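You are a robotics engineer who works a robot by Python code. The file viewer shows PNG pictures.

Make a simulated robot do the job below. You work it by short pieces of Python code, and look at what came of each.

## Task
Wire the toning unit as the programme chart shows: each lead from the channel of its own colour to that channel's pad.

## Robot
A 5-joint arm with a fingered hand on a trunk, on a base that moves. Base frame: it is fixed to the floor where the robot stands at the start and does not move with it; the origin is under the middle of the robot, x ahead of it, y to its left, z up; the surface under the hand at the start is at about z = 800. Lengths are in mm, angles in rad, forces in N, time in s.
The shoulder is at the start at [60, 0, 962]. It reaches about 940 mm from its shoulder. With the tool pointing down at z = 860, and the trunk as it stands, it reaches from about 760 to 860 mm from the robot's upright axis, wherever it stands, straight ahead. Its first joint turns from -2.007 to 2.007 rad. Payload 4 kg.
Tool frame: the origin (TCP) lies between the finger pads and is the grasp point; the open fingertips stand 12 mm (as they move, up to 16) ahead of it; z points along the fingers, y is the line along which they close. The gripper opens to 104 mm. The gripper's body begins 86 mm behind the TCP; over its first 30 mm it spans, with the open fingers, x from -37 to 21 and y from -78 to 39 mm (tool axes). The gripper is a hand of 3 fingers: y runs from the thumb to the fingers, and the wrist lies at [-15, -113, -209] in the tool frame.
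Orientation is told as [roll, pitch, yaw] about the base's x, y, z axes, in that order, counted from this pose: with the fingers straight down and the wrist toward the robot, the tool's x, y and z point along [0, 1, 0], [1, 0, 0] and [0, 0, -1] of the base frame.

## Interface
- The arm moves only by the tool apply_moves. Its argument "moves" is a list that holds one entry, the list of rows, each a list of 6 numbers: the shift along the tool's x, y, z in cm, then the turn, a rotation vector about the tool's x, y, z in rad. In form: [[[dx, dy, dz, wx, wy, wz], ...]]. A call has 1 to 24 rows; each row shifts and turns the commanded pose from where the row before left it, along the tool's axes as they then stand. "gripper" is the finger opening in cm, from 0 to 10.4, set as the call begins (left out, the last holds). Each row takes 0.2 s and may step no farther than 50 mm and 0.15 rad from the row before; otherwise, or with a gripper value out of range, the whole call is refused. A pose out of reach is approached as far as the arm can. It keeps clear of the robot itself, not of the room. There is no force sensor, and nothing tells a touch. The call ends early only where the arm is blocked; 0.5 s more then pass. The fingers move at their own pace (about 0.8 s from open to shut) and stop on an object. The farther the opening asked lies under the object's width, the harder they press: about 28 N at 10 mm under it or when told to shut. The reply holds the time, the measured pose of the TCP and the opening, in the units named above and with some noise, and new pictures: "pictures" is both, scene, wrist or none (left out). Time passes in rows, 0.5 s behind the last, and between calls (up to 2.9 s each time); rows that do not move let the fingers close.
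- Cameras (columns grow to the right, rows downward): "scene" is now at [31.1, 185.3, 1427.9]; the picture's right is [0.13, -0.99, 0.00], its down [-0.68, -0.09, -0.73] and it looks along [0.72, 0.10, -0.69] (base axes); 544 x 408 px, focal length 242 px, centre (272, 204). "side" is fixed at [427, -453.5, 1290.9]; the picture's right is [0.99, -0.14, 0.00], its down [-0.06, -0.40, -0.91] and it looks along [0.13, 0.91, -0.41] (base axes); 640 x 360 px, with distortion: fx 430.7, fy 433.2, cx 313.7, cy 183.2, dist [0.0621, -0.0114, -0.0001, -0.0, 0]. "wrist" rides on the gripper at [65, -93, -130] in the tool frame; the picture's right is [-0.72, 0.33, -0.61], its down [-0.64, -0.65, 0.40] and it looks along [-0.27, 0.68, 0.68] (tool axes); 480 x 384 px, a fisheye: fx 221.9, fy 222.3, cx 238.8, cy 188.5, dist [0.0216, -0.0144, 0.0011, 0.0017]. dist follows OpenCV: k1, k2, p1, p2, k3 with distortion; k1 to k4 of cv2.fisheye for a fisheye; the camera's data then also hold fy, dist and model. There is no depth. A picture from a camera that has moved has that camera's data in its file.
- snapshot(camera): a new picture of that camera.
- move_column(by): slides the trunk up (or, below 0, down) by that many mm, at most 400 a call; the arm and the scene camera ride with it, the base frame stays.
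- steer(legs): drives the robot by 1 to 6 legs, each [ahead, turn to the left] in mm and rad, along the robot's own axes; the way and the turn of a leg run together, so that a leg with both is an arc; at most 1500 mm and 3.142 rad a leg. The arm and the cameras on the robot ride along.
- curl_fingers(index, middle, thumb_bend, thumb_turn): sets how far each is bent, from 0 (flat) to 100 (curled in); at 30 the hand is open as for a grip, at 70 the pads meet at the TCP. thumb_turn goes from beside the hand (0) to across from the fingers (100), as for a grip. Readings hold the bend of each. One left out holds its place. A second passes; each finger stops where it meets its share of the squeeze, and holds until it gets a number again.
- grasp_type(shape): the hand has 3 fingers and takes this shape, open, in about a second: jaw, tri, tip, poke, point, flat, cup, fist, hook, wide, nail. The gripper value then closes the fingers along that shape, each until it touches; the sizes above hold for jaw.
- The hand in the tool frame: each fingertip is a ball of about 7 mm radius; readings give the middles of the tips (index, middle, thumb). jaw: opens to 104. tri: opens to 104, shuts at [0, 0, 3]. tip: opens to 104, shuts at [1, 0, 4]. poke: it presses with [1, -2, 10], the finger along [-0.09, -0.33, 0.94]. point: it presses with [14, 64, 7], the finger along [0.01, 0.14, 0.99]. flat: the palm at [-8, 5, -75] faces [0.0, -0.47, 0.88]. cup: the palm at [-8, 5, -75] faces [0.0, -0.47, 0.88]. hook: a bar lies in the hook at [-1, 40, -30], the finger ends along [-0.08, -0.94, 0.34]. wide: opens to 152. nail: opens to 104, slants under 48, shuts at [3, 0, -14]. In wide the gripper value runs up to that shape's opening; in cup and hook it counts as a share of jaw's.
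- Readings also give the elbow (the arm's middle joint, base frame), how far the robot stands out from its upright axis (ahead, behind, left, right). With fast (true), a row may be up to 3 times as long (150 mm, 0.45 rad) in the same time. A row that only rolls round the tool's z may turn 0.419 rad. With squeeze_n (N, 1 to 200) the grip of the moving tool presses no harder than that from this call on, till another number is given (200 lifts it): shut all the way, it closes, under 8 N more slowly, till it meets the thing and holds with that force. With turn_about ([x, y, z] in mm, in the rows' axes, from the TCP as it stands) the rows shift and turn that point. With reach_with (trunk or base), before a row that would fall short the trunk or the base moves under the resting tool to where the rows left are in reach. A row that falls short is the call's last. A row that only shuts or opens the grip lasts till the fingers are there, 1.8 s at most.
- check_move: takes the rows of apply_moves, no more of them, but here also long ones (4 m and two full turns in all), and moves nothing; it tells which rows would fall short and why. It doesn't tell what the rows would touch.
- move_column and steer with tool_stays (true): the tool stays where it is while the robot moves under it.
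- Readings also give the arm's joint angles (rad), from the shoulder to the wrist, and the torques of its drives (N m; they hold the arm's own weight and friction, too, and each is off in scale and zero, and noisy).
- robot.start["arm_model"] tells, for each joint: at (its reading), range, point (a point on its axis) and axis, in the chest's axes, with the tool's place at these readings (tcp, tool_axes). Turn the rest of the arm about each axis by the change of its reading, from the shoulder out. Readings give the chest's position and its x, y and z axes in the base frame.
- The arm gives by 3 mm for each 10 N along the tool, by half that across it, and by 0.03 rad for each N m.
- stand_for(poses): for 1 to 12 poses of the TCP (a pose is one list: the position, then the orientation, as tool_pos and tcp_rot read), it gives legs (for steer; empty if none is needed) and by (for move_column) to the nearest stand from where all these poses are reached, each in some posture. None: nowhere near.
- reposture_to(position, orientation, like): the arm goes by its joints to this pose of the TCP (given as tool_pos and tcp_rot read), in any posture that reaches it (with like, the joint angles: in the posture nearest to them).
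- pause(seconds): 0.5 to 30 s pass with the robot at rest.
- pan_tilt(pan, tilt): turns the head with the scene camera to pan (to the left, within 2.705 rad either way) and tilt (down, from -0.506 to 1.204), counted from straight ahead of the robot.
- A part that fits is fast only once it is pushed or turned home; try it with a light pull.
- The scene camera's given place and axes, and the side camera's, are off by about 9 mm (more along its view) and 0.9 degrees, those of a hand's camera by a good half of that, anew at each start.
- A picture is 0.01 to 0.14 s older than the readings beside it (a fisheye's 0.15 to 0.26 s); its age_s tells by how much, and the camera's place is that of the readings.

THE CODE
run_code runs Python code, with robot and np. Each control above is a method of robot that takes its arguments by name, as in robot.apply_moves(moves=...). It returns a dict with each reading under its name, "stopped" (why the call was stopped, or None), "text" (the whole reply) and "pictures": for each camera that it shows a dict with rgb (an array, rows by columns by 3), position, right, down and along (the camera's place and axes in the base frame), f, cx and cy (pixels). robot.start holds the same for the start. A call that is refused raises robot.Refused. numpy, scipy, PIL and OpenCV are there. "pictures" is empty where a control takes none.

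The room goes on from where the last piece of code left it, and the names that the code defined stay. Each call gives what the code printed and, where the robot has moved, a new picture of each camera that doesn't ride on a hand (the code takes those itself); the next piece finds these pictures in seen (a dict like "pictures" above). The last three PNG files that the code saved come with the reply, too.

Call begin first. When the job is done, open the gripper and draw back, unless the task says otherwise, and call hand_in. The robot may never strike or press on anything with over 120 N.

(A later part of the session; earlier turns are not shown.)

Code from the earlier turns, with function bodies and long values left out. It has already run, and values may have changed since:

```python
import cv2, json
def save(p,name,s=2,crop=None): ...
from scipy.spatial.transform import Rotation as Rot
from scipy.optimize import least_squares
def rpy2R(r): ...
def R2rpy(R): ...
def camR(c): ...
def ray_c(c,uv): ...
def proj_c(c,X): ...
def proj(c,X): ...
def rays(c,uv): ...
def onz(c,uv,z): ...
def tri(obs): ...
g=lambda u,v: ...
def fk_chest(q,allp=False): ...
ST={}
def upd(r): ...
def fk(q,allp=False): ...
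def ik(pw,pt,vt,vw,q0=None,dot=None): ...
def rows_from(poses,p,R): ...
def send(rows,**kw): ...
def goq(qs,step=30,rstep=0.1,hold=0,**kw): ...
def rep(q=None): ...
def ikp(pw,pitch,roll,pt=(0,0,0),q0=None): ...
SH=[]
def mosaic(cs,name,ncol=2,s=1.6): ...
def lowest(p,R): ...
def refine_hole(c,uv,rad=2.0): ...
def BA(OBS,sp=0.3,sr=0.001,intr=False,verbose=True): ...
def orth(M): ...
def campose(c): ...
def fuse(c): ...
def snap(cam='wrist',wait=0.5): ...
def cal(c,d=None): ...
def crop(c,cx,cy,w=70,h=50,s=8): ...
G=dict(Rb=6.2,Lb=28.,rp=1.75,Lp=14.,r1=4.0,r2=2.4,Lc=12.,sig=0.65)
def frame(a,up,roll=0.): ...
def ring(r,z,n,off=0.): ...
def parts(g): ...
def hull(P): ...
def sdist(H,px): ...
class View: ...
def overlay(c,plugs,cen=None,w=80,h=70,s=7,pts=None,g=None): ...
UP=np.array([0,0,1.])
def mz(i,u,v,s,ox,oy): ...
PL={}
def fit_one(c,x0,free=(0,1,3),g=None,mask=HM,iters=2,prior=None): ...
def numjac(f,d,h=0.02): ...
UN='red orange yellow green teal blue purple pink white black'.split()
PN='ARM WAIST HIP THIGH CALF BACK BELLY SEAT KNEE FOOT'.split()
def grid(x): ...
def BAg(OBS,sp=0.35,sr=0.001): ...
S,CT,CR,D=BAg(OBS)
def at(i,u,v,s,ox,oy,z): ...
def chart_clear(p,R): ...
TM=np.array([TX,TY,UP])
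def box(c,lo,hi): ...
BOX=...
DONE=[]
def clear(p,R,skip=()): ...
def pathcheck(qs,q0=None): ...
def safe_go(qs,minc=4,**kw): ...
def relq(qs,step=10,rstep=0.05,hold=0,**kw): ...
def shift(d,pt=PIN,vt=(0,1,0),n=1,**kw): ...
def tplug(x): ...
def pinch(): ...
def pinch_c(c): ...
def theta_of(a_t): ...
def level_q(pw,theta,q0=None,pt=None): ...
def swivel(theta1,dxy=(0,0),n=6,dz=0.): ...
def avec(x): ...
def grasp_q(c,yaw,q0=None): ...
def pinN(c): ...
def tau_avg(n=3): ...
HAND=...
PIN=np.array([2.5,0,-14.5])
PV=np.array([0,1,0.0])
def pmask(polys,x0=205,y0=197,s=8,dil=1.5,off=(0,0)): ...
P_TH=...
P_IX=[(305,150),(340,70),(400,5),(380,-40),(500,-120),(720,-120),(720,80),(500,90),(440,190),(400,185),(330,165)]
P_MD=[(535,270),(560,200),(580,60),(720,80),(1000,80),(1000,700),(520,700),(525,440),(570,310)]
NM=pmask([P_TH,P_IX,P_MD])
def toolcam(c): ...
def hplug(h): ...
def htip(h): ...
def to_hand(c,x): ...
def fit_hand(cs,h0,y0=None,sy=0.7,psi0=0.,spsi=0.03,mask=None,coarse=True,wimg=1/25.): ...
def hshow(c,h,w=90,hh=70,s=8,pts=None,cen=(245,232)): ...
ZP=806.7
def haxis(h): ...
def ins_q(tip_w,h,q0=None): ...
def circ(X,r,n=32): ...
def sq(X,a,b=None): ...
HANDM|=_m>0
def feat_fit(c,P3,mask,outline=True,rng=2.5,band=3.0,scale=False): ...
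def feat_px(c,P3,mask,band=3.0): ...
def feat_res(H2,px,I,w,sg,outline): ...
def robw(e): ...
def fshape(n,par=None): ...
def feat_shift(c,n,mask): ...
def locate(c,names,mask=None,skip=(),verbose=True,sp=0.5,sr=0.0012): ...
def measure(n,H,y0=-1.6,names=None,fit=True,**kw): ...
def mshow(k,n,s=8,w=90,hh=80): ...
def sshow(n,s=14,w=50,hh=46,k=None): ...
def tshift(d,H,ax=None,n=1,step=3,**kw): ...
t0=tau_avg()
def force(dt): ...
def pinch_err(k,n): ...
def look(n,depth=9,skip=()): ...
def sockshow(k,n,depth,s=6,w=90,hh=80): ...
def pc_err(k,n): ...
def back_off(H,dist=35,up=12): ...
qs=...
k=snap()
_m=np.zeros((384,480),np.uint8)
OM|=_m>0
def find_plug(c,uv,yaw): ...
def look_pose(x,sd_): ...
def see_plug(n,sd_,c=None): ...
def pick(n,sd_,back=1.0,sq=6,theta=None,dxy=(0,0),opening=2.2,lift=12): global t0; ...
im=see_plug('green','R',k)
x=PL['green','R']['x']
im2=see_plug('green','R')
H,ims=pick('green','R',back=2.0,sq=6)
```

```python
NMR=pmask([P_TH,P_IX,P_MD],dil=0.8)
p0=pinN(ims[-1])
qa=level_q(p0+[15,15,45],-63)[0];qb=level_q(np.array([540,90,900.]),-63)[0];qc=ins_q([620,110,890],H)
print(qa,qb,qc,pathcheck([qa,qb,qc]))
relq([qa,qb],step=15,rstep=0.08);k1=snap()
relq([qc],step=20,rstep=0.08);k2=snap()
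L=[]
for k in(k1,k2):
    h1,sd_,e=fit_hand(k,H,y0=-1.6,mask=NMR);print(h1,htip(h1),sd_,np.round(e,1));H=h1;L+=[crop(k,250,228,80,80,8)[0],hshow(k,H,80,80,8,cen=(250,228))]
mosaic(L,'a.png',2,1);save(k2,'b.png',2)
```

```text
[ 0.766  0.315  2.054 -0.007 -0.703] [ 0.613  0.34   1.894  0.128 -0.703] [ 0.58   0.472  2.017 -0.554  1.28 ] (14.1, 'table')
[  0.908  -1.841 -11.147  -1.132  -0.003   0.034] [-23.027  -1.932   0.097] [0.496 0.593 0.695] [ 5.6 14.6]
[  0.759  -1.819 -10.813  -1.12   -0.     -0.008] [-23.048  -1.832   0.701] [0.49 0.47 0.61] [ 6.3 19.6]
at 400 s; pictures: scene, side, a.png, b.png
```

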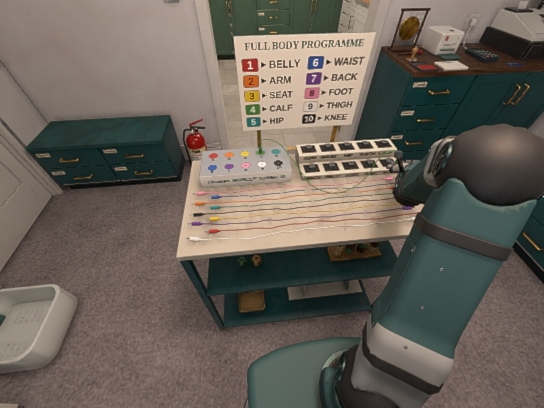

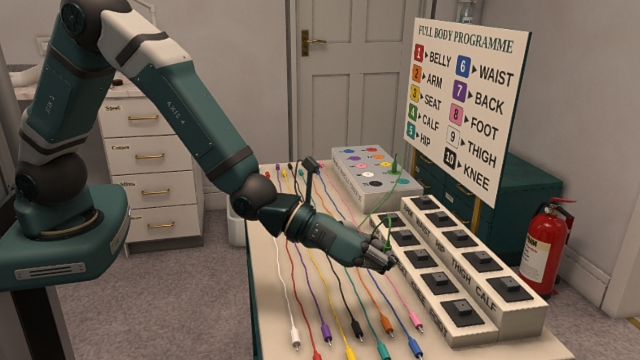

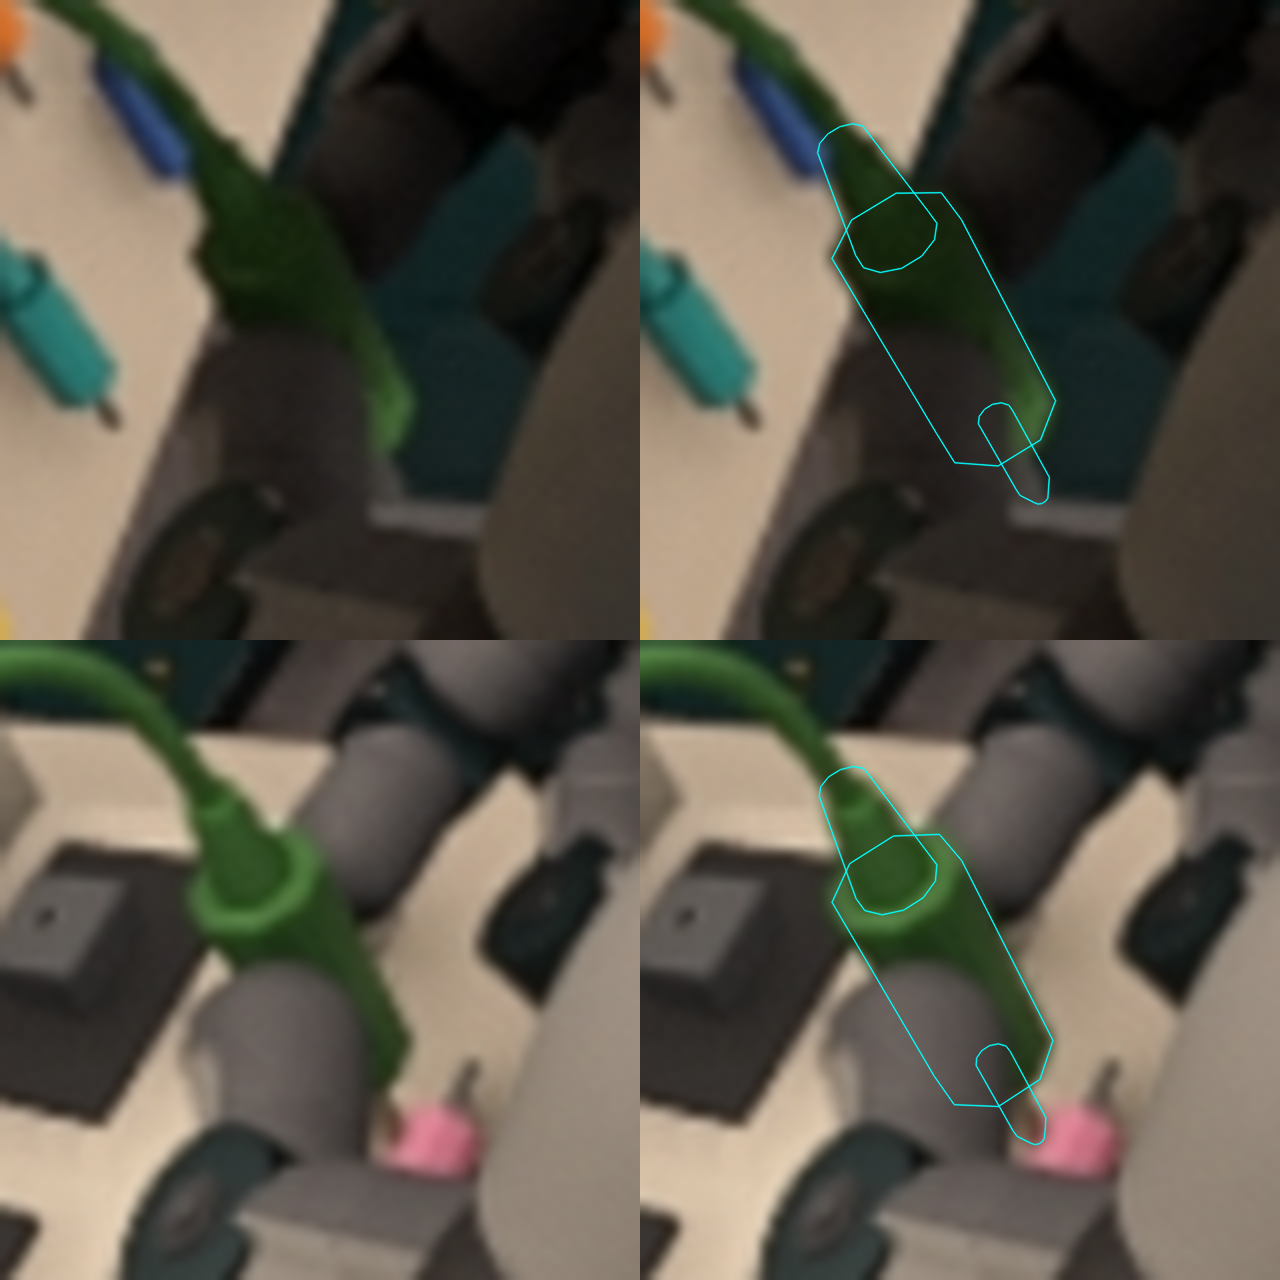

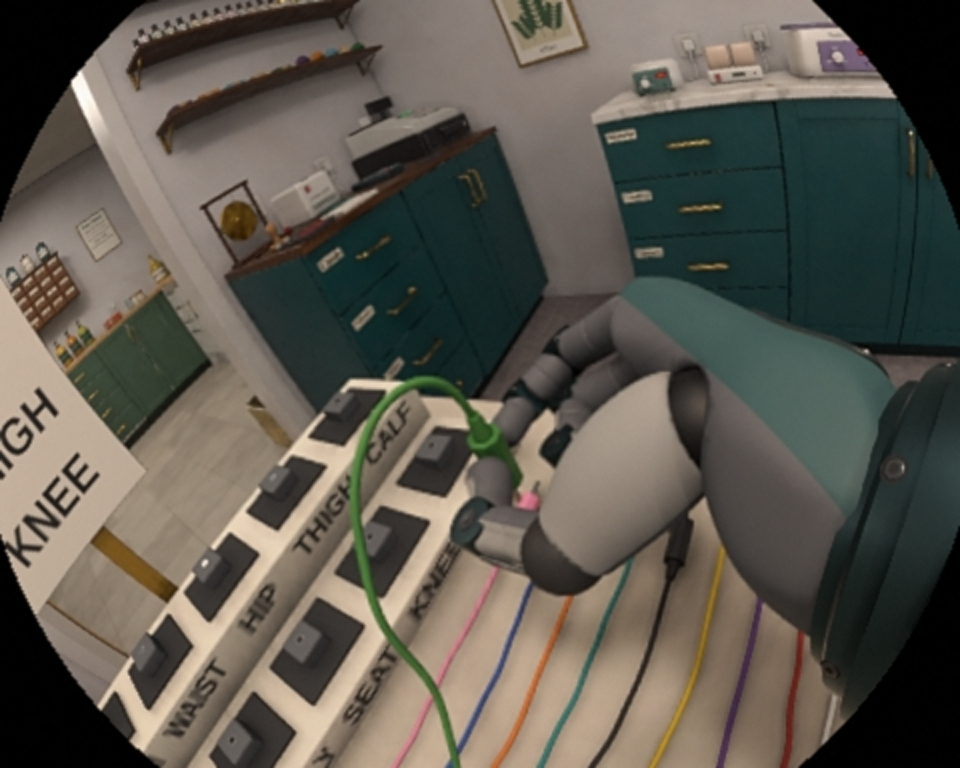

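```python
G['Lc']=10.2;G['r2']=2.2
def measure(n,H,y0=-1.6,fit=True,skip=(),verbose=True,**kw):
    k=snap();d,sd=locate(k,(UN if n in UN else PN),skip=[n]+DONE+list(skip),verbose=False)
    if fit: H,sdt,e=fit_hand(k,H,y0=y0,mask=NM if H[3]>0 else NMR,**kw)
    R=Rot.from_rotvec(d[3:]).as_matrix()@k['R'];p=k['p']+d[:3];k['d']=d;k['H']=H.copy()
    k['err']=err=p+R@htip(H)-S[n];k['ax']=R@haxis(H);k['F']=force(k['tau']-t0)
    if verbose: print('  tip',err.round(1),'ax',k['ax'][:2].round(2),'| hand',htip(H).round(1),np.degrees(H[3:5]).round(0),'| d',d[:3].round(1),sd.max().round(2),'| F',k['F'].round(1),'w',ST['r']['width'])
    return k,H,err
def mshow(k,n,s=6,w=90,hh=80):
    c=cal(k,k['d']);R=Rot.from_rotvec(k['d'][3:]).as_matrix()@k['R'];p=k['p']+k['d'][:3];o,F=hplug(k['H'])
    return overlay(c,[(p+R@o,R@F)],cen=proj(c,p+R@o)[0],w=w,h=hh,s=s,pts=[circ(S[n],2.0),fshape(n) if n in UN else sq(S[n],10.3)])
n='CALF';qs=[ins_q([690,90,915],H),ins_q(S[n]+[-40,0,35],H),ins_q(S[n]+[0,0,25],H),ins_q(S[n]+[0,0,9],H)]
print(pathcheck(qs));safe_go(qs,step=15,rstep=0.08);t0=tau_avg(2)
k,H,err=measure(n,H)
mosaic([mshow(k,n,s=8),sshow(n)],'a.png',2,1);save(k,'b.png',2)
```

```text
(29.3, 'bCALF')
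  tip [-0.1 -1.4 10.2] ax [-0.02 -0.01] | hand [-23.1  -2.   -0. ] [-65.   0.] | d [ 0.8 -0.5  0.4] 0.26 | F [-2.2  1.   0.8] w 7.4
at 406 s; pictures: scene, side, a.png, b.png
```

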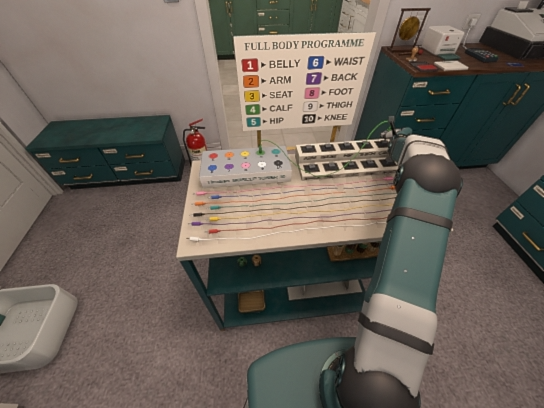

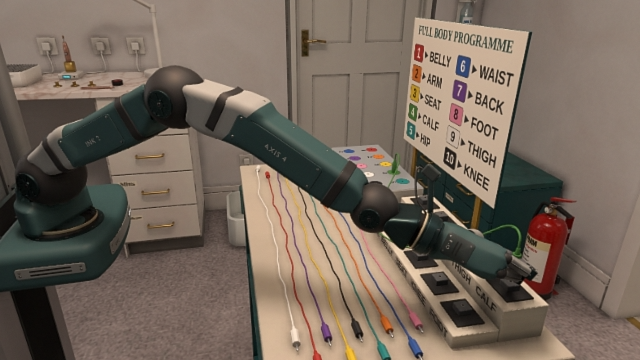

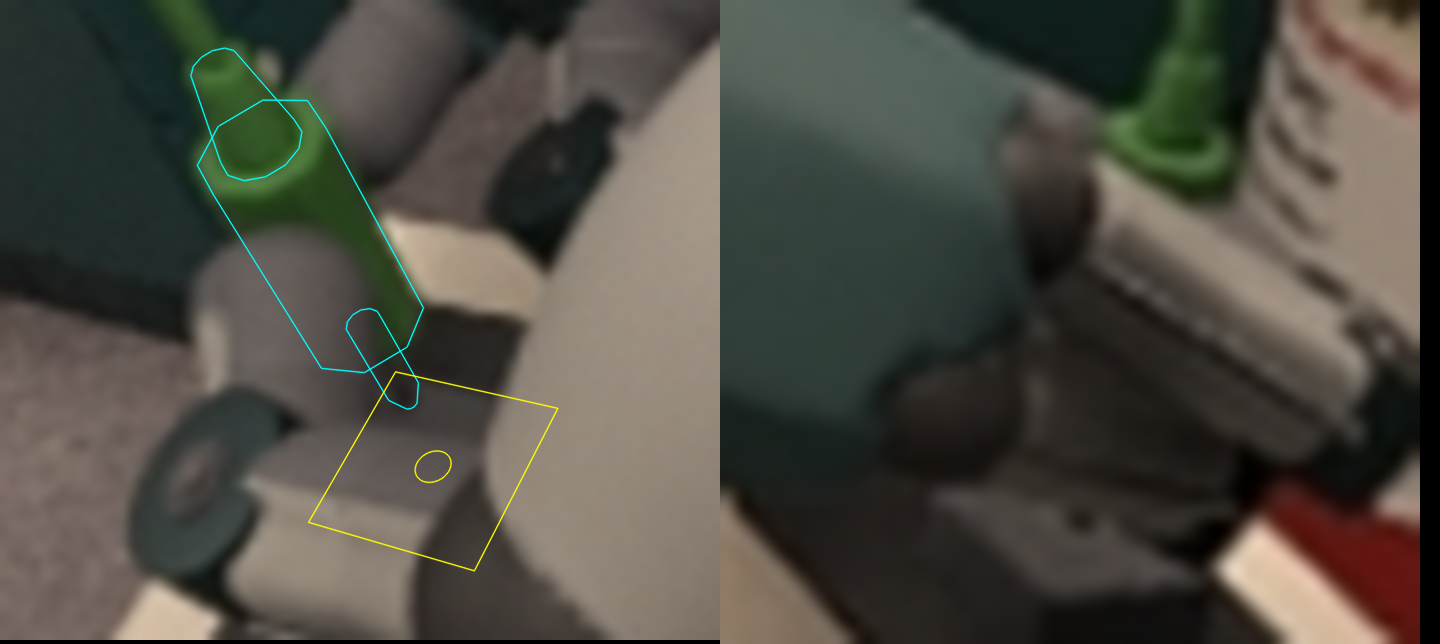

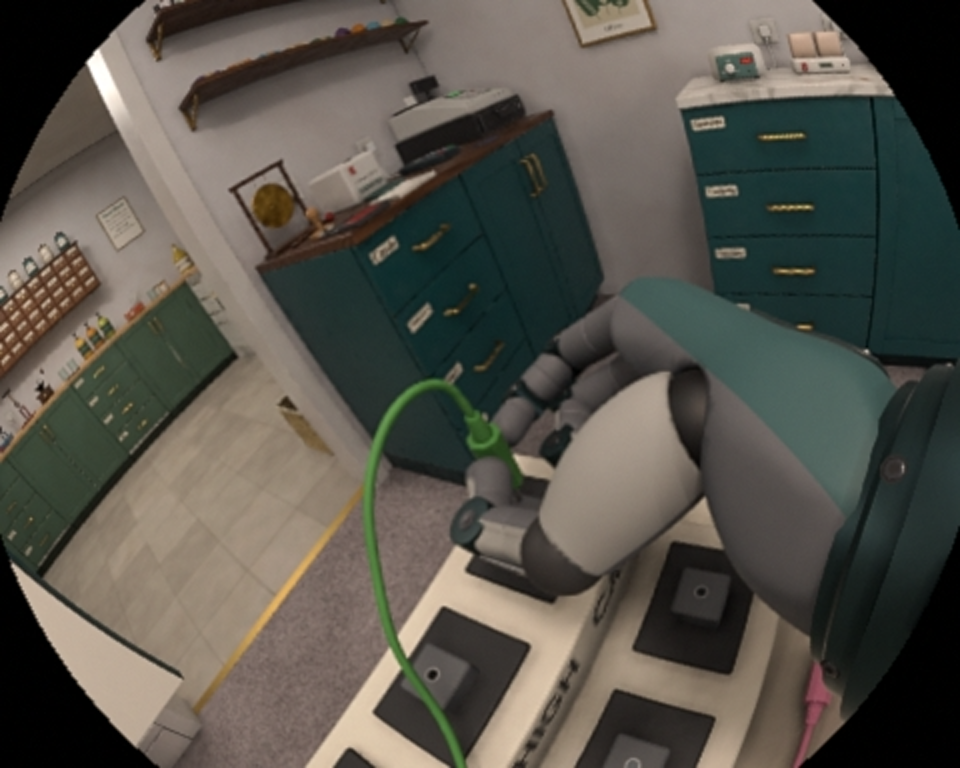

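```python
def locate(c,names,mask=None,skip=(),verbose=True,sp=0.5,sr=0.0012):
    mask=HANDM if mask is None else mask;d=np.zeros(6)
    for rep_ in range(2):
        cc=cal(c,d);ob=[]
        for n in names:
            if n in skip: continue
            v=cc['position']-S[n];el=v[2]/np.linalg.norm(v)
            o=feat_shift(cc,n,mask) if el>0.03 else None
            if o:
                X=fshape(n).mean(0);ex=(0.25*222/np.linalg.norm(v))**2*np.eye(2)
                ob.append((n,X,proj(cc,X)[0]+o[0],np.linalg.cholesky(np.linalg.inv(o[1]+ex)).T))
            uv0=proj(cc,S[n])[0]
            if el>0.45 and 11<uv0[0]<467 and 11<uv0[1]<371 and not mask[int(uv0[1])-3:int(uv0[1])+4,int(uv0[0])-3:int(uv0[0])+4].any():
                uv,s_=refine_hole(c,uv0,2.5)
                if s_>6: ob.append((n.lower()+'h',S[n],uv,np.eye(2)/0.18))
        if not ob: print('no features');return d,np.full(3,sp)
        def f(x):
            dd=x*[1,1,1,.001,.001,.001];k=cal(c,dd)
            return np.r_[np.concatenate([W@(proj(k,X)[0]-uv) for n,X,uv,W in ob]),dd[:3]/sp,dd[3:]/sr]
        s=least_squares(f,d/[1,1,1,.001,.001,.001],loss='soft_l1',f_scale=1.5,jac=lambda x:numjac(f,x,0.01));d=s.x*[1,1,1,.001,.001,.001]
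    sd=np.sqrt(np.diag(np.linalg.inv(s.jac.T@s.jac)))[:3]
    if verbose: k=cal(c,d);print('  loc',d[:3].round(2),(d[3:]*1000).round(1),'sd',sd.round(2),' '.join(f"{n}:{np.linalg.norm(proj(k,X)[0]-uv):.1f}" for n,X,uv,W in ob))
    return d,sd
locate(k,PN,skip=[n])
def feed(n,H,k,err,off=(0,0),maxtry=4):
    """from a hover: align, then feed the pin in. returns ok,H,k,pictures"""
    global t0
    off=np.array(off,float);L=[]
    for tr in range(maxtry):
        for it in range(4):
            e=err-np.r_[off,2.5]
            if np.linalg.norm(e[:2])<0.7 and abs(e[2])<1.3 and np.linalg.norm(k['ax'][:2])<0.04: break
            tshift(-e*[.85,.85,1],H,ax=k['ax'] if np.linalg.norm(k['ax'][:2])>0.025 else None);k,H,err=measure(n,H,coarse=False)
        t0=(tau_avg(2)*2+k['tau'])/3;H0=H.copy();L.append(mshow(k,n));e=err-np.r_[off,0]
        zc=pc_err(k,n)[2]-err[2]
        tshift([-e[0]*0.6,-e[1]*0.6,-err[2]-1.5],H,step=2);cmd=1.5
        for j in range(7):
            k,H,err=measure(n,H,coarse=False);dep=min(-err[2],zc-pc_err(k,n)[2]);F=k['F']
            if dep>6.5 or (dep>3.5 and F[2]>4.5): L.append(mshow(k,n));return True,H,k,L
            if F[2]>3.5 and dep<2.0 or np.linalg.norm(htip(H)-htip(H0))>3.5: break
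            tshift([0.1*F[0],0.1*F[1],-2.0],H);cmd+=2
        L.append(mshow(k,n));print('  MISS at',err.round(1),'depth',round(dep,1))
        tshift([0,0,cmd+3],H);k,H,err=measure(n,H);return False,H,k,L
ok,H,k,L=feed(n,H,k,err);print(ok);mosaic(L+[sshow(n,s=10)],'a.png',3,1.2)
```

```text
loc [ 0.43 -0.13  0.82] [-0.6 -0.   0.2] sd [0.17 0.16 0.32] THIGH:0.4 thighh:0.4 KNEE:0.8 FOOT:0.4 footh:0.2
  tip [-0.1 -0.7  3. ] ax [-0.01 -0.02] | hand [-23.   -1.6  -0.1] [-65.   1.] | d [ 0.3 -0.3 -0.2] 0.25 | F [-0.1 -0.   0.1] w 7.4
  tip [0.1 0.3 2. ] ax [-0.01 -0.02] | hand [-22.9  -1.6   0. ] [-65.   1.] | d [ 0.3 -0.5 -0. ] 0.24 | F [ 1.9 -0.5 -0.3] w 7.4
  tip [-0.1  0.2 -0.9] ax [-0.01 -0.02] | hand [-22.9  -1.3   0.2] [-65.   1.] | d [ 1.2  0.1 -0.1] 0.25 | F [-0.3 -0.3  0.7] w 7.5
  tip [ 0.9 -0.2 -2.4] ax [ 0.01 -0.03] | hand [-22.3  -1.1   0.6] [-64.   2.] | d [ 0.5 -0.8  0.5] 0.27 | F [-0.9  0.1  1.7] w 7.5
  tip [ 0.9 -0.4 -3.7] ax [ 0.02 -0.02] | hand [-22.   -1.2   0.8] [-63.   2.] | d [ 0.7 -1.1  0.6] 0.26 | F [-0.3 -0.1  2.1] w 7.8
  tip [ 2.6 -0.3 -5.1] ax [ 0.08 -0.  ] | hand [-21.4  -1.2   2.9] [-60.   1.] | d [ 1.  -0.4 -0.2] 0.23 | F [-2.9  0.3  4.5] w 7.7
True
at 414 s; pictures: scene, side, a.png
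```

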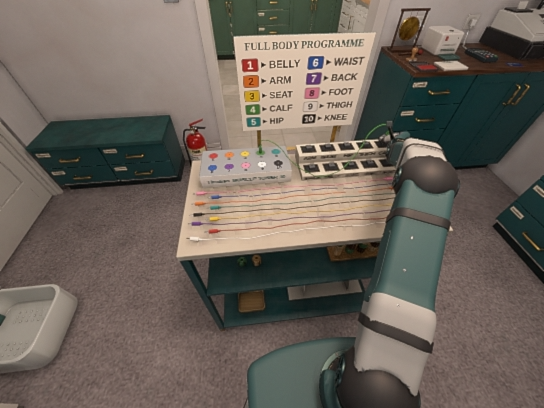

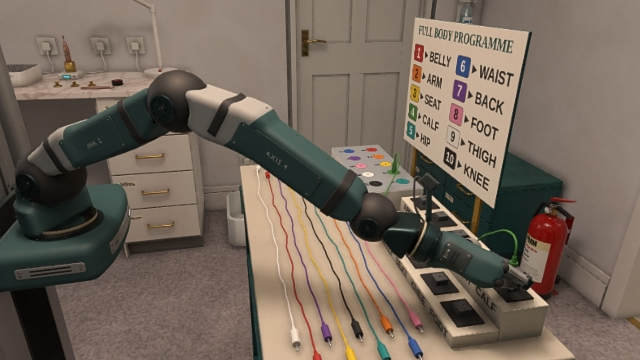

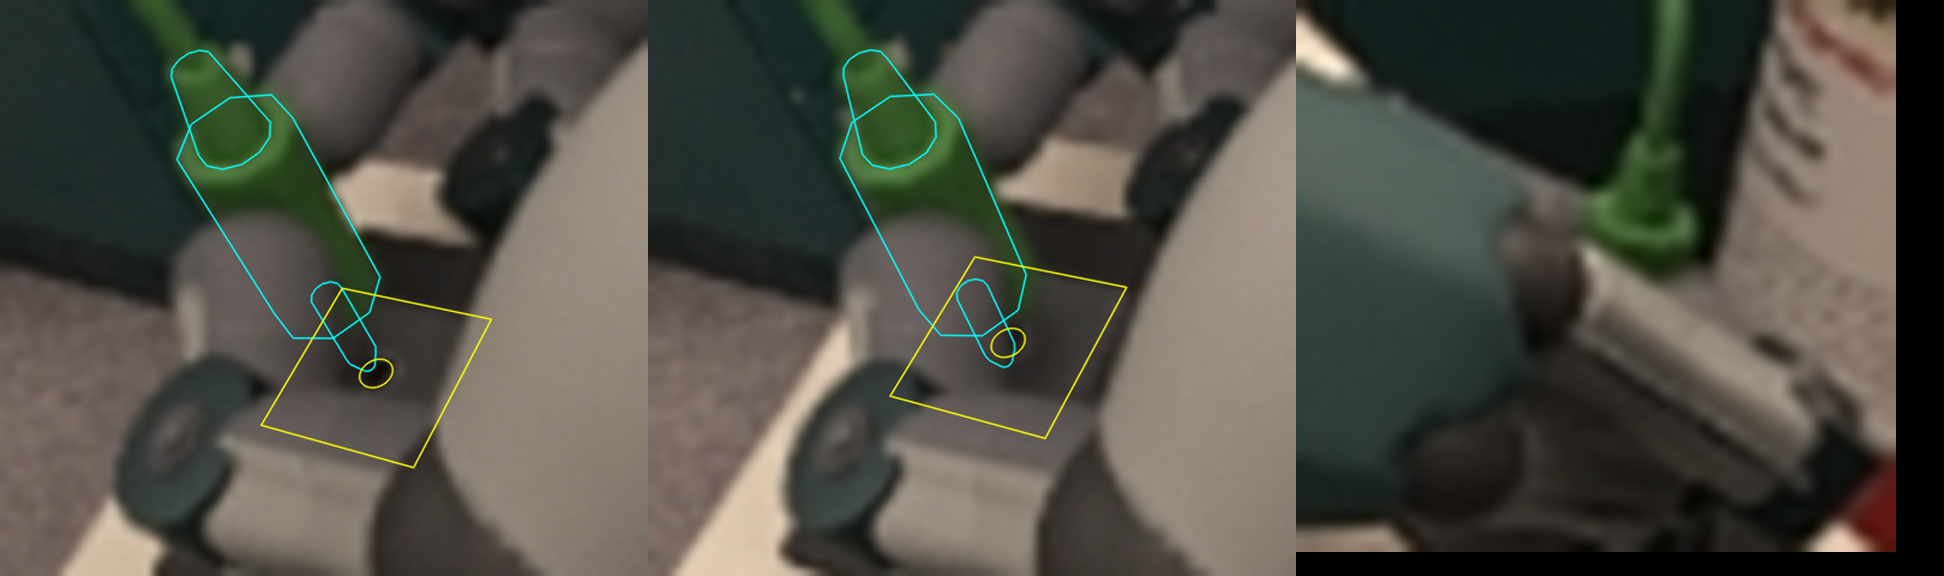

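```python
def look(n,skip=(),quiet=False):
    k=snap();d,sd=locate(k,(UN if n in UN else PN),skip=[n]+DONE+list(skip),verbose=False);k['d']=d;k['F']=force(k['tau']-t0);k['pc']=pc_err(k,n)
    if not quiet: print('  pinch',k['pc'].round(1),'w',ST['r']['width'],'F',k['F'].round(1))
    return k
def depth_of(k,n,d0,mask):
    """how deep the upright plug sits in socket n, from the picture"""
    c=cal(k,k['d']);x=np.array([0,0,d0,0.]);sc=np.array([1,1,1,.2])
    pose=lambda x:(S[n]+[x[0],x[1],G['Lp']-x[2]],frame(-UP,k['R'][:,1],x[3]))
    for it,sg in enumerate((1.5,0.9,0.72)):
        g=dict(G);g['sig']=sg;g['Lp']=0.3;v=View(c,*pose(x),g=g,mask=mask)
        if it: v.rew(*pose(x),g)
        xb=x.copy();f=lambda d:np.r_[v.res(*pose(xb+d*sc),g)/25,(xb+d*sc)[:2]/0.25,d*0.2]
        x=xb+least_squares(f,np.zeros(4),jac=lambda d:numjac(f,d),max_nfev=8).x*sc
    return x[2]
def seat(n,H,z0):
    """z0: pinch height over the hole when the tip just touches. feed to the detent, regrip, push home, test, let go"""
    global t0
    L=[];k=look(n)
    for j in range(4):
        if z0-k['pc'][2]>8.3 or k['F'][2]>5.5: break
        tshift([0.15*k['F'][0],0.15*k['F'][1],-2.2],H);k=look(n)
    tshift([0,0,max(0,k['F'][2]*0.7)],H)
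    send([[0.]*6]*2,gripper=1.7);k=look(n);e=k['pc']
    tshift([-e[0]*0.9,-e[1]*0.9,21-e[2]],H,n=2);k=look(n);e=k['pc']
    if np.linalg.norm(e[:2])>1.0 or abs(e[2]-21)>2: tshift([-e[0]*0.8,-e[1]*0.8,21-e[2]],H);k=look(n)
    L.append(sockshow(k,n,9));t0=(tau_avg(2)*2+k['tau'])/3
    send([[0.]*6]*3,gripper=0,squeeze_n=25);k=look(n);za=k['pc'][2];L.append(sockshow(k,n,9));tot=0
    for j,dz in enumerate((7,5,4,3,3,3,3)):
        tshift([0.1*k['F'][0],0.1*k['F'][1],-dz],H,step=2.5);tot+=dz;k=look(n)
        if (za-k['pc'][2]>6.5 and k['F'][2]>14) or k['F'][2]>23 or k['pc'][2]<10.5: break
    L.append(sockshow(k,n,13.6))
    tshift([0,0,k['F'][2]*0.6],H,n=2);k=look(n)
    for i in range(6):
        if k['F'][2]<-2.5: break
        tshift([0.1*k['F'][0],0.1*k['F'][1],min(5,max(1.5,(k['F'][2]+3.5)*0.6))],H);k=look(n)
    L.append(sockshow(k,n,13.6));tshift([0,0,-2],H)
    send([[0.]*6]*3,gripper=2.2,squeeze_n=6);k=look(n);L.append(sockshow(k,n,13.6));print('  DEPTH',round(depth_of(k,n,12,OM),1))
    return k,L
z0=29.0
z0=(lambda kk:pc_err(kk,n)[2]-kk['err'][2])([s for s in SH if 'err' in s][-5]);print(z0)
H=[s for s in SH if 'err' in s][-4]['H']
k,L=seat(n,H,z0);mosaic(L+[sshow(n,s=10)],'a.png',3,1.1)
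```

```text
29.40321679633621
  pinch [-2.3 -1.  24.6] w 7.7 F [-1.1  0.4  4.5]
  pinch [-2.1 -1.1 21.6] w 7.7 F [-1.4  0.9  4.2]
  pinch [-2.6 -1.4 19.6] w 7.7 F [-0.6 -0.4  4.1]
  pinch [-1.5 -0.8 21.3] w 16.5 F [-0.5  0.3  0.2]
  pinch [-0.6  0.1 21.4] w 16.6 F [ 0.6  0.  -0.1]
  pinch [-0.5  0.2 22. ] w 6.2 F [0.3 1.  2.7]
  pinch [ 0.3 -0.6 18.8] w 6.0 F [ 3.3 -4.8  7.8]
  pinch [ 0.1 -1.2 17.4] w 6.0 F [ 2.5 -2.7 12.3]
  pinch [ 0.1 -0.8 13.1] w 6.1 F [-0.2 -1.6 12.4]
  pinch [-0.1 -1.2 12.8] w 6.0 F [ 1.1  0.6 17.2]
  pinch [-0.3 -0.6 13.8] w 5.8 F [ 4.1 -2.7  2.2]
  pinch [ 1.5  0.4 14.6] w 5.7 F [-2.2  3.3 -1.6]
  pinch [ 1.4  0.4 14.7] w 5.1 F [ 2.5  2.  -5.1]
  pinch [ 0.5  0.1 15.6] w 23.5 F [ 1.   0.3 -0.1]
  DEPTH 12.4
at 435 s; pictures: scene, side, a.png
```

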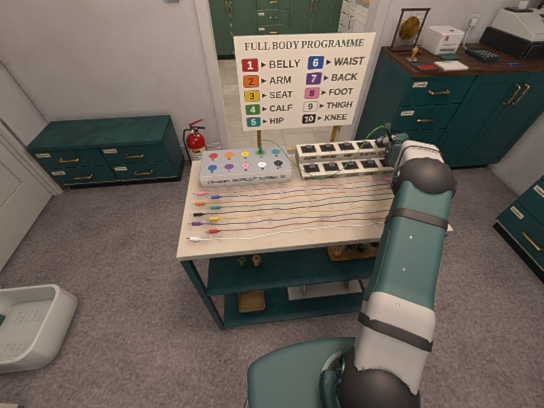

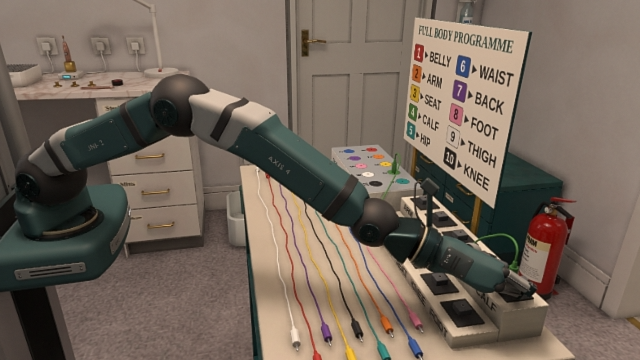

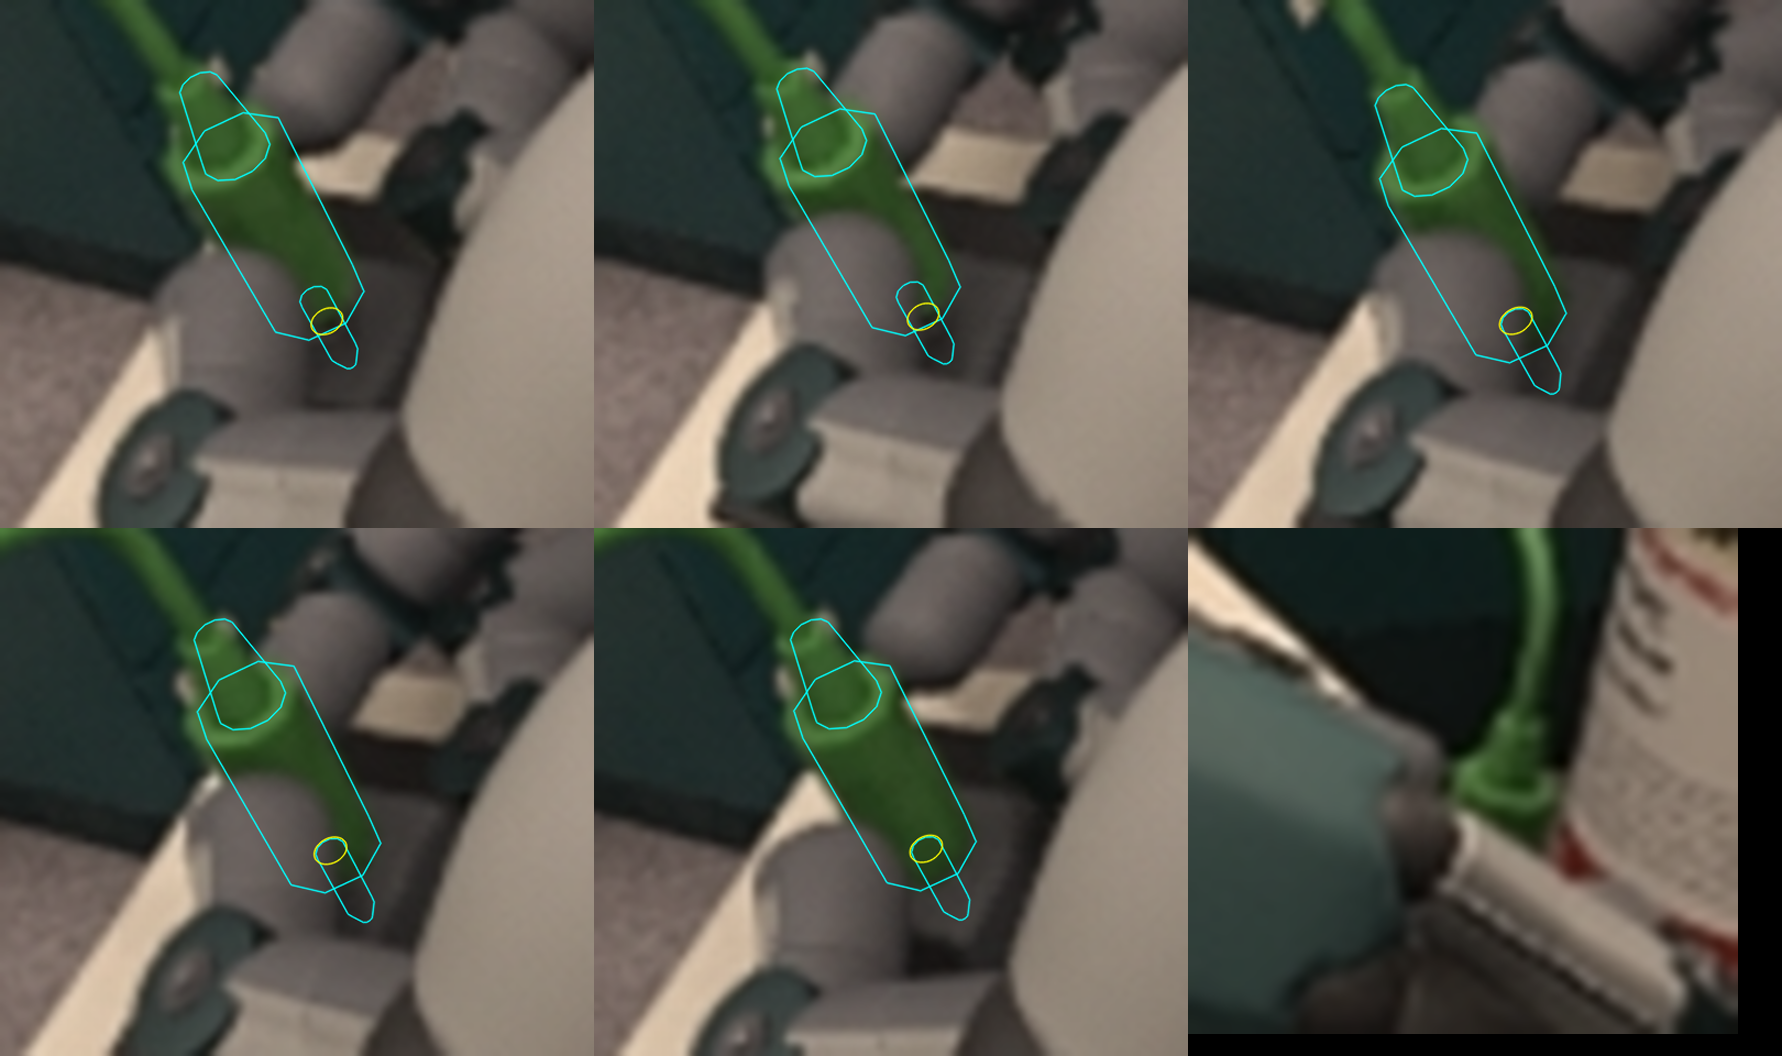

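```python
DONE.append('CALF')
back_off(H,35,14);tshift([-50,10,70],H,n=3,step=25)
def overview(name='a.png',go=True):
    if go: safe_go([ikp(np.array([560,300,1000.]),0.7,0.2)[0]]);
    k=snap();save(k,name,2);return k
overview()
s_=snap('side');save(s_,'b.png',4,(230,120,580,360))
```

```text
at 442 s; pictures: scene, side, a.png, b.png
```

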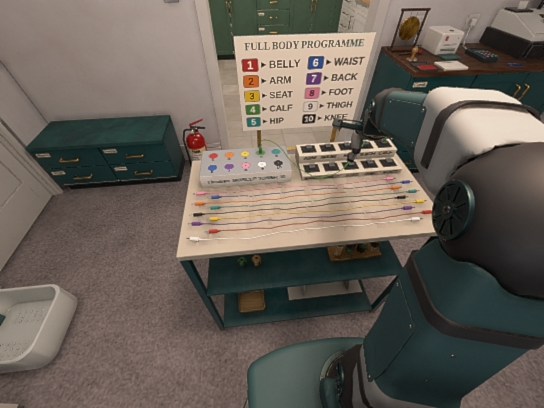

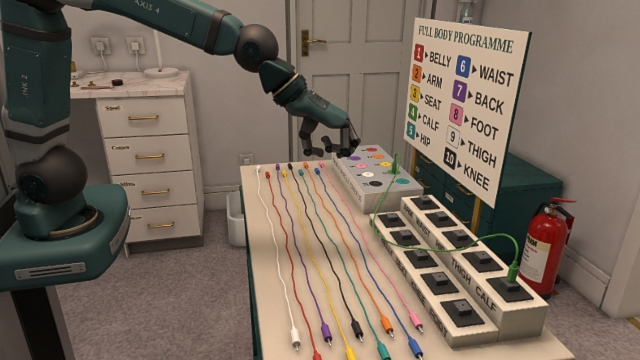

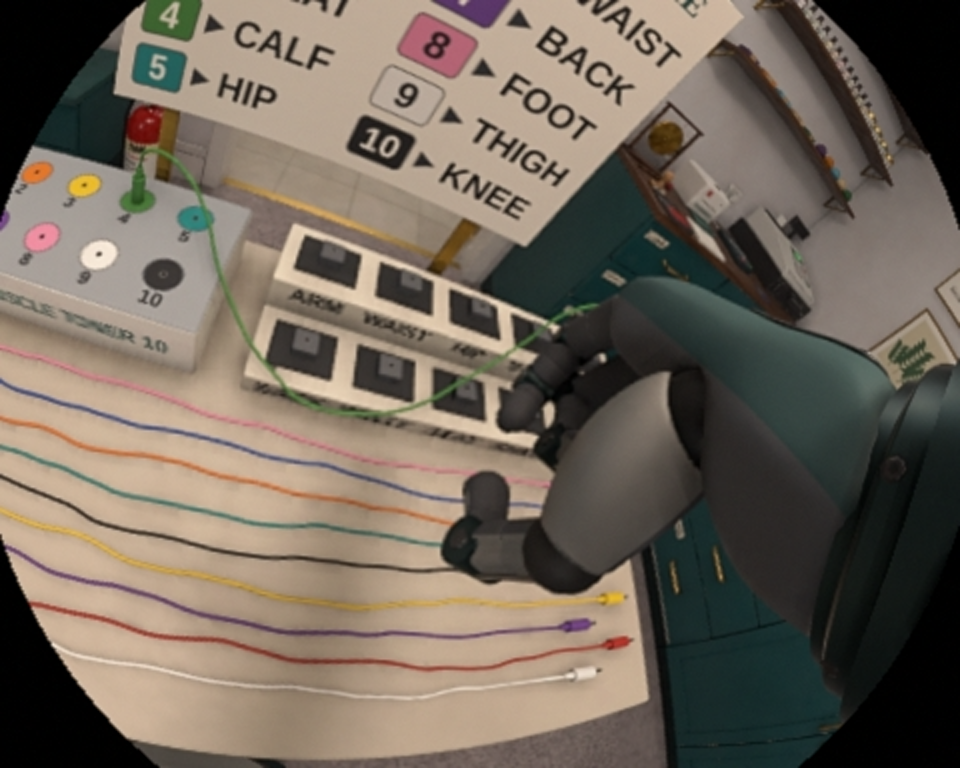

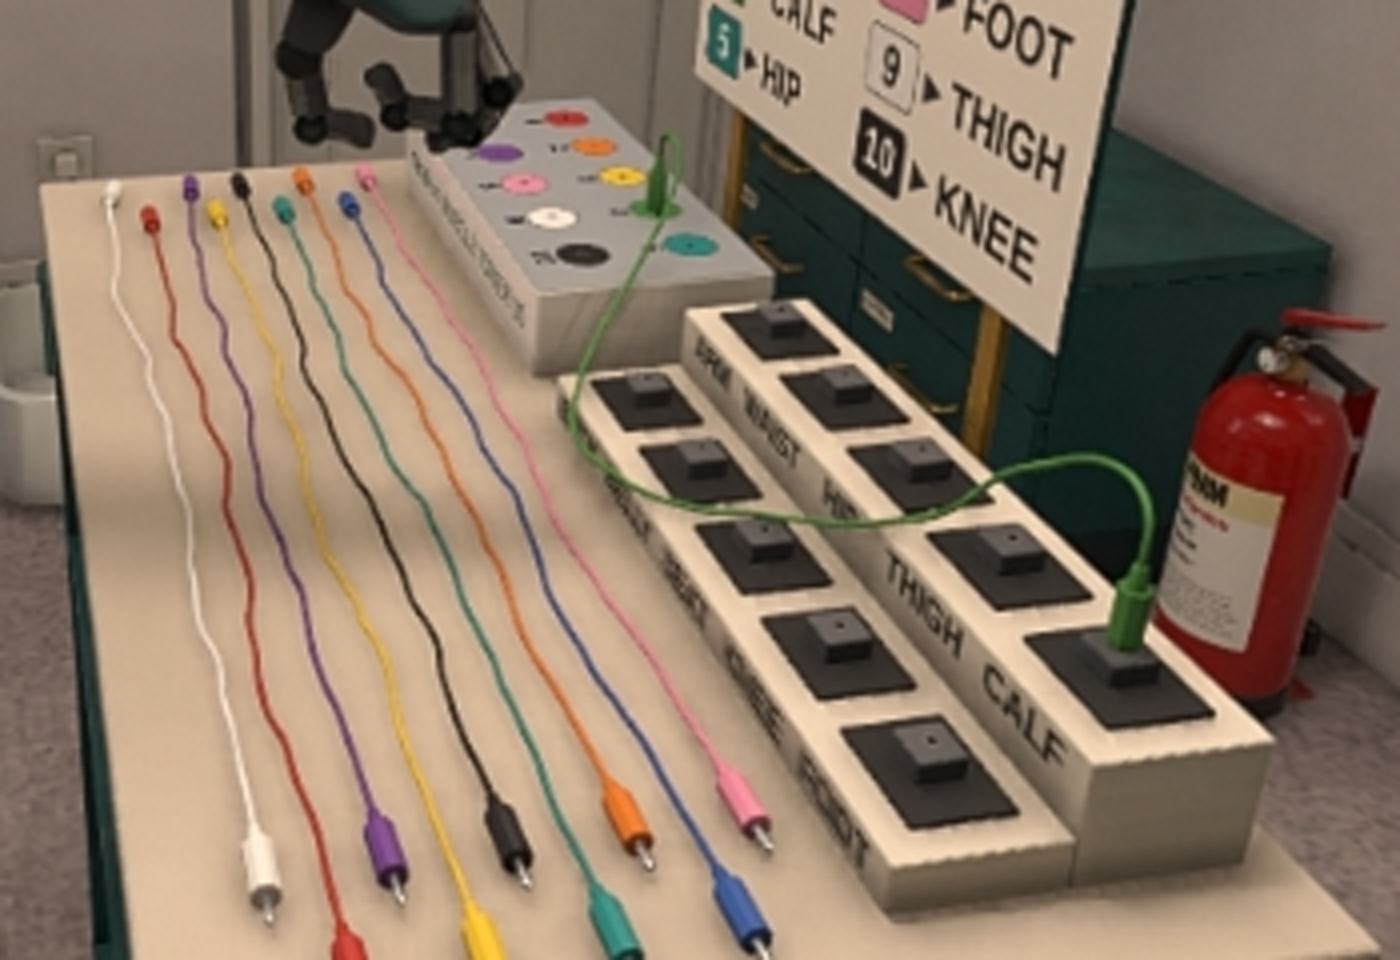

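```python
HAND[7]=(-9,-2,-37,8);HAND[8]=(-8.5,-5,-56,7.5);HAND[6]=(-12,27,-30,8.5)
def Hn(th): t=np.radians(th);a=np.array([np.sin(t),0,np.cos(t)]);u=np.sign(t)*np.array([np.cos(t),0,-np.sin(t)]);return np.r_[np.array([2.5,-1.6,-14.5])-2.5*u+1.5*a,t,0,0]
for names,ths in((UN,(50,58)),(PN,(-62,-68))):
  for th in ths:
    print('theta',th)
    for n in names:
        if n in DONE: continue
        p,R=fk(ins_q(S[n]-UP*15,Hn(th)));Y=(p+HAND[:,:3]@R.T)@TM.T;o=[]
        for m in names:
            if m==n: continue
            lo,hi=box(S[m],[-5,-5,0],[5,5,36]);d=(np.linalg.norm(np.maximum(0,np.maximum(lo-Y,Y-hi)),axis=1)-HAND[:,3]).min()
            if d<12: o.append(f'{m}:{d:.0f}')
        bx={m:(np.linalg.norm(np.maximum(0,np.maximum(lo-Y,Y-hi)),axis=1)-HAND[:,3]).min() for m,(lo,hi) in BOX.items()};m=min(bx,key=bx.get)
        print('  ',n,o,'|',m,round(bx[m],1),'chart',round(chart_clear(p,R)))
```

```text
theta 50
   red ['blue:8'] | unit 5.3 chart 112
   orange ['red:-8', 'purple:8'] | unit 5.3 chart 81
   yellow ['orange:-8', 'pink:8'] | unit 5.3 chart 48
   teal ['green:-6', 'black:6'] | unit 5.3 chart 34
   blue [] | unit 5.3 chart 159
   purple ['blue:-8'] | unit 5.3 chart 135
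   pink ['purple:-8'] | unit 5.3 chart 106
   white ['pink:-7'] | unit 5.3 chart 100
   black ['white:-6'] | unit 5.3 chart 97
theta 58
   red ['blue:-1'] | unit 5.2 chart 112
   orange ['red:-7', 'blue:12', 'purple:-1'] | unit 5.2 chart 80
   yellow ['orange:-8', 'purple:9', 'pink:-1'] | unit 5.2 chart 52
   teal ['green:-6', 'white:5', 'black:2'] | unit 5.2 chart 40
   blue [] | unit 5.2 chart 158
   purple ['blue:-6'] | unit 5.2 chart 134
   pink ['purple:-8'] | unit 5.2 chart 110
   white ['pink:-8'] | unit 5.2 chart 104
   black ['white:-7'] | unit 5.2 chart 101
theta -62
   ARM ['WAIST:5'] | bARM 5.4 chart 35
   WAIST ['HIP:5'] | bWAIST 5.6 chart 40
   HIP ['THIGH:5'] | bHIP 5.8 chart 45
   THIGH ['CALF:7'] | bTHIGH 6.1 chart 67
   BACK ['BELLY:5'] | bBACK 5.4 chart 118
   BELLY ['SEAT:5'] | bBELLY 5.6 chart 122
   SEAT ['KNEE:5'] | bSEAT 5.9 chart 126
   KNEE ['FOOT:8'] | bKNEE 6.2 chart 143
   FOOT [] | bFOOT 6.4 chart 170
theta -68
   ARM ['WAIST:5'] | bARM 5.4 chart 39
   WAIST ['HIP:4'] | bWAIST 5.6 chart 42
   HIP ['THIGH:5'] | bHIP 5.8 chart 46
   THIGH ['CALF:7'] | bTHIGH 6.1 chart 67
   BACK ['BELLY:4'] | bBACK 5.4 chart 121
   BELLY ['SEAT:4'] | bBELLY 5.6 chart 123
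   SEAT ['KNEE:6'] | bSEAT 5.9 chart 127
   KNEE ['FOOT:9'] | bKNEE 6.2 chart 143
   FOOT [] | bFOOT 6.4 chart 170
at 442 s; pictures: none, as the robot has not moved
```

```python
def go_look(n,sd_,via=True):
    x=PL[n,sd_]['x'];ql=look_pose(x,sd_);p,R=fk(ql);qh=ik(p+R@PIN+UP*90,PIN,PV,R@PV,ql)[0]
    pn=ST['p'];qs=[]
    if np.linalg.norm((pn-p)[:2])>150:
        mid=(pn+p)/2;mid[0]=min(mid[0],560);mid[2]=990;qs.append(ikp(mid,0.8,(ST['q'][4]+ql[4])/2)[0])
    safe_go(qs+[qh,ql],gripper=2.0,squeeze_n=6)
    return see_plug(n,sd_)
def pick(n,sd_,back=2.0,sq=6,theta=None,dxy=None,lift=12,narrow=True,dzs=0.5):
    global t0
    x=PL[n,sd_]['x'];tg=np.r_[x[:2],0]-back*avec(x)
    q,e,a=grasp_q(tg+[0,0,838],x[3]);th=theta_of(a)
    goq([q,grasp_q(tg+[0,0,820],x[3])[0]],step=12,gripper=1.9 if narrow else 2.2);c=snap();t0=tau_avg(2)
    shift(tg+[0,0,814]-pinN(c));c=snap();o=[(pinN(c)-tg).round(1)]
    d=tg+[0,0,808.5]-pinN(c);d[:2]*=0.7
    if narrow: send([[0.]*6]*2,gripper=1.5)
    for i in range(4):
        shift(d);c=snap();F=force((c['tau']+tau_avg(1))/2-t0);o+=[(pinN(c)-tg).round(1),F[2].round(1)]
        if (F[2]>1.0 and pinN(c)[2]<809.6) or pinN(c)[2]<808.2 or F[2]>5: break
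        d=np.array([0,0,-1.0])
    ims=[c];r=send([[0.]*6]*2,gripper=0,squeeze_n=sq);c0=snap();F=force(c0['tau']-t0)
    print('theta',th.round(1),*o,'closed',(pinN(c0)-tg).round(1),r['width'],F.round(1));ims.append(c0)
    if theta is not None and abs(theta-th)>2:
        if dxy is None:
            y1=fk(level_q(pinN(c0),theta)[0])[1]@PV;y0_=c0['R']@PV;dy=np.arctan2(y1[1],y1[0])-np.arctan2(y0_[1],y0_[0]);a_=avec(x);dxy=np.array([-a_[1],a_[0]])*dy*20
        swivel(theta,dxy,dz=dzs+max(0,F[2]-1)*0.5)
    shift([0,0,lift],n=2,step=8);c1=snap(wait=1);ims.append(c1);print('  lifted w',ST['r']['width'])
    u=c1['R'].T@UP;th=np.arctan2(-u[2],abs(u[0]))*(1 if sd_=='L' else -1);a=np.array([np.sin(th),0,np.cos(th)])
    H=np.r_[np.array([2.5,-1.6,-14.5])-2.6*u+back*a,th,0,0]
    H,sd,e=fit_hand(c1,H,y0=-1.6,mask=NM if sd_=='L' else NMR);print('  hand',H[:3].round(1),np.degrees(H[3:]).round(0),htip(H).round(1),np.round(e,1))
    return H,[crop(c,248,230,90,80,5)[0] for c in ims[:2]]+[hshow(c1,H,90,80,5,cen=(248,230))]
im=go_look('orange','R')
H,L=pick('orange','R',theta=-66);mosaic([cv2.resize(im,(450,400))]+L,'a.png',4,1)
```

```text
orange R plug [615.989  72.209 806.7    -1.505] moved [-0.64  1.3  -0.  ] [3.8 6.6]
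theta -61.9 [  0.4   0.1 813.7] [  0.6  -0.3 810.1] -0.9 [  0.1   0.7 809.2] 2.3 closed [  0.1  -0.6 809.4] 8.7 [ 0.7 -0.8  2.8]
swivel -61.9 -> -66
  lifted w 7.9
  hand [  0.7  -1.7 -11.3] [-63.   1.  -2.] [-22.8  -1.4   0.8] [ 6.8 16.9]
at 460 s; pictures: scene, side, a.png
```

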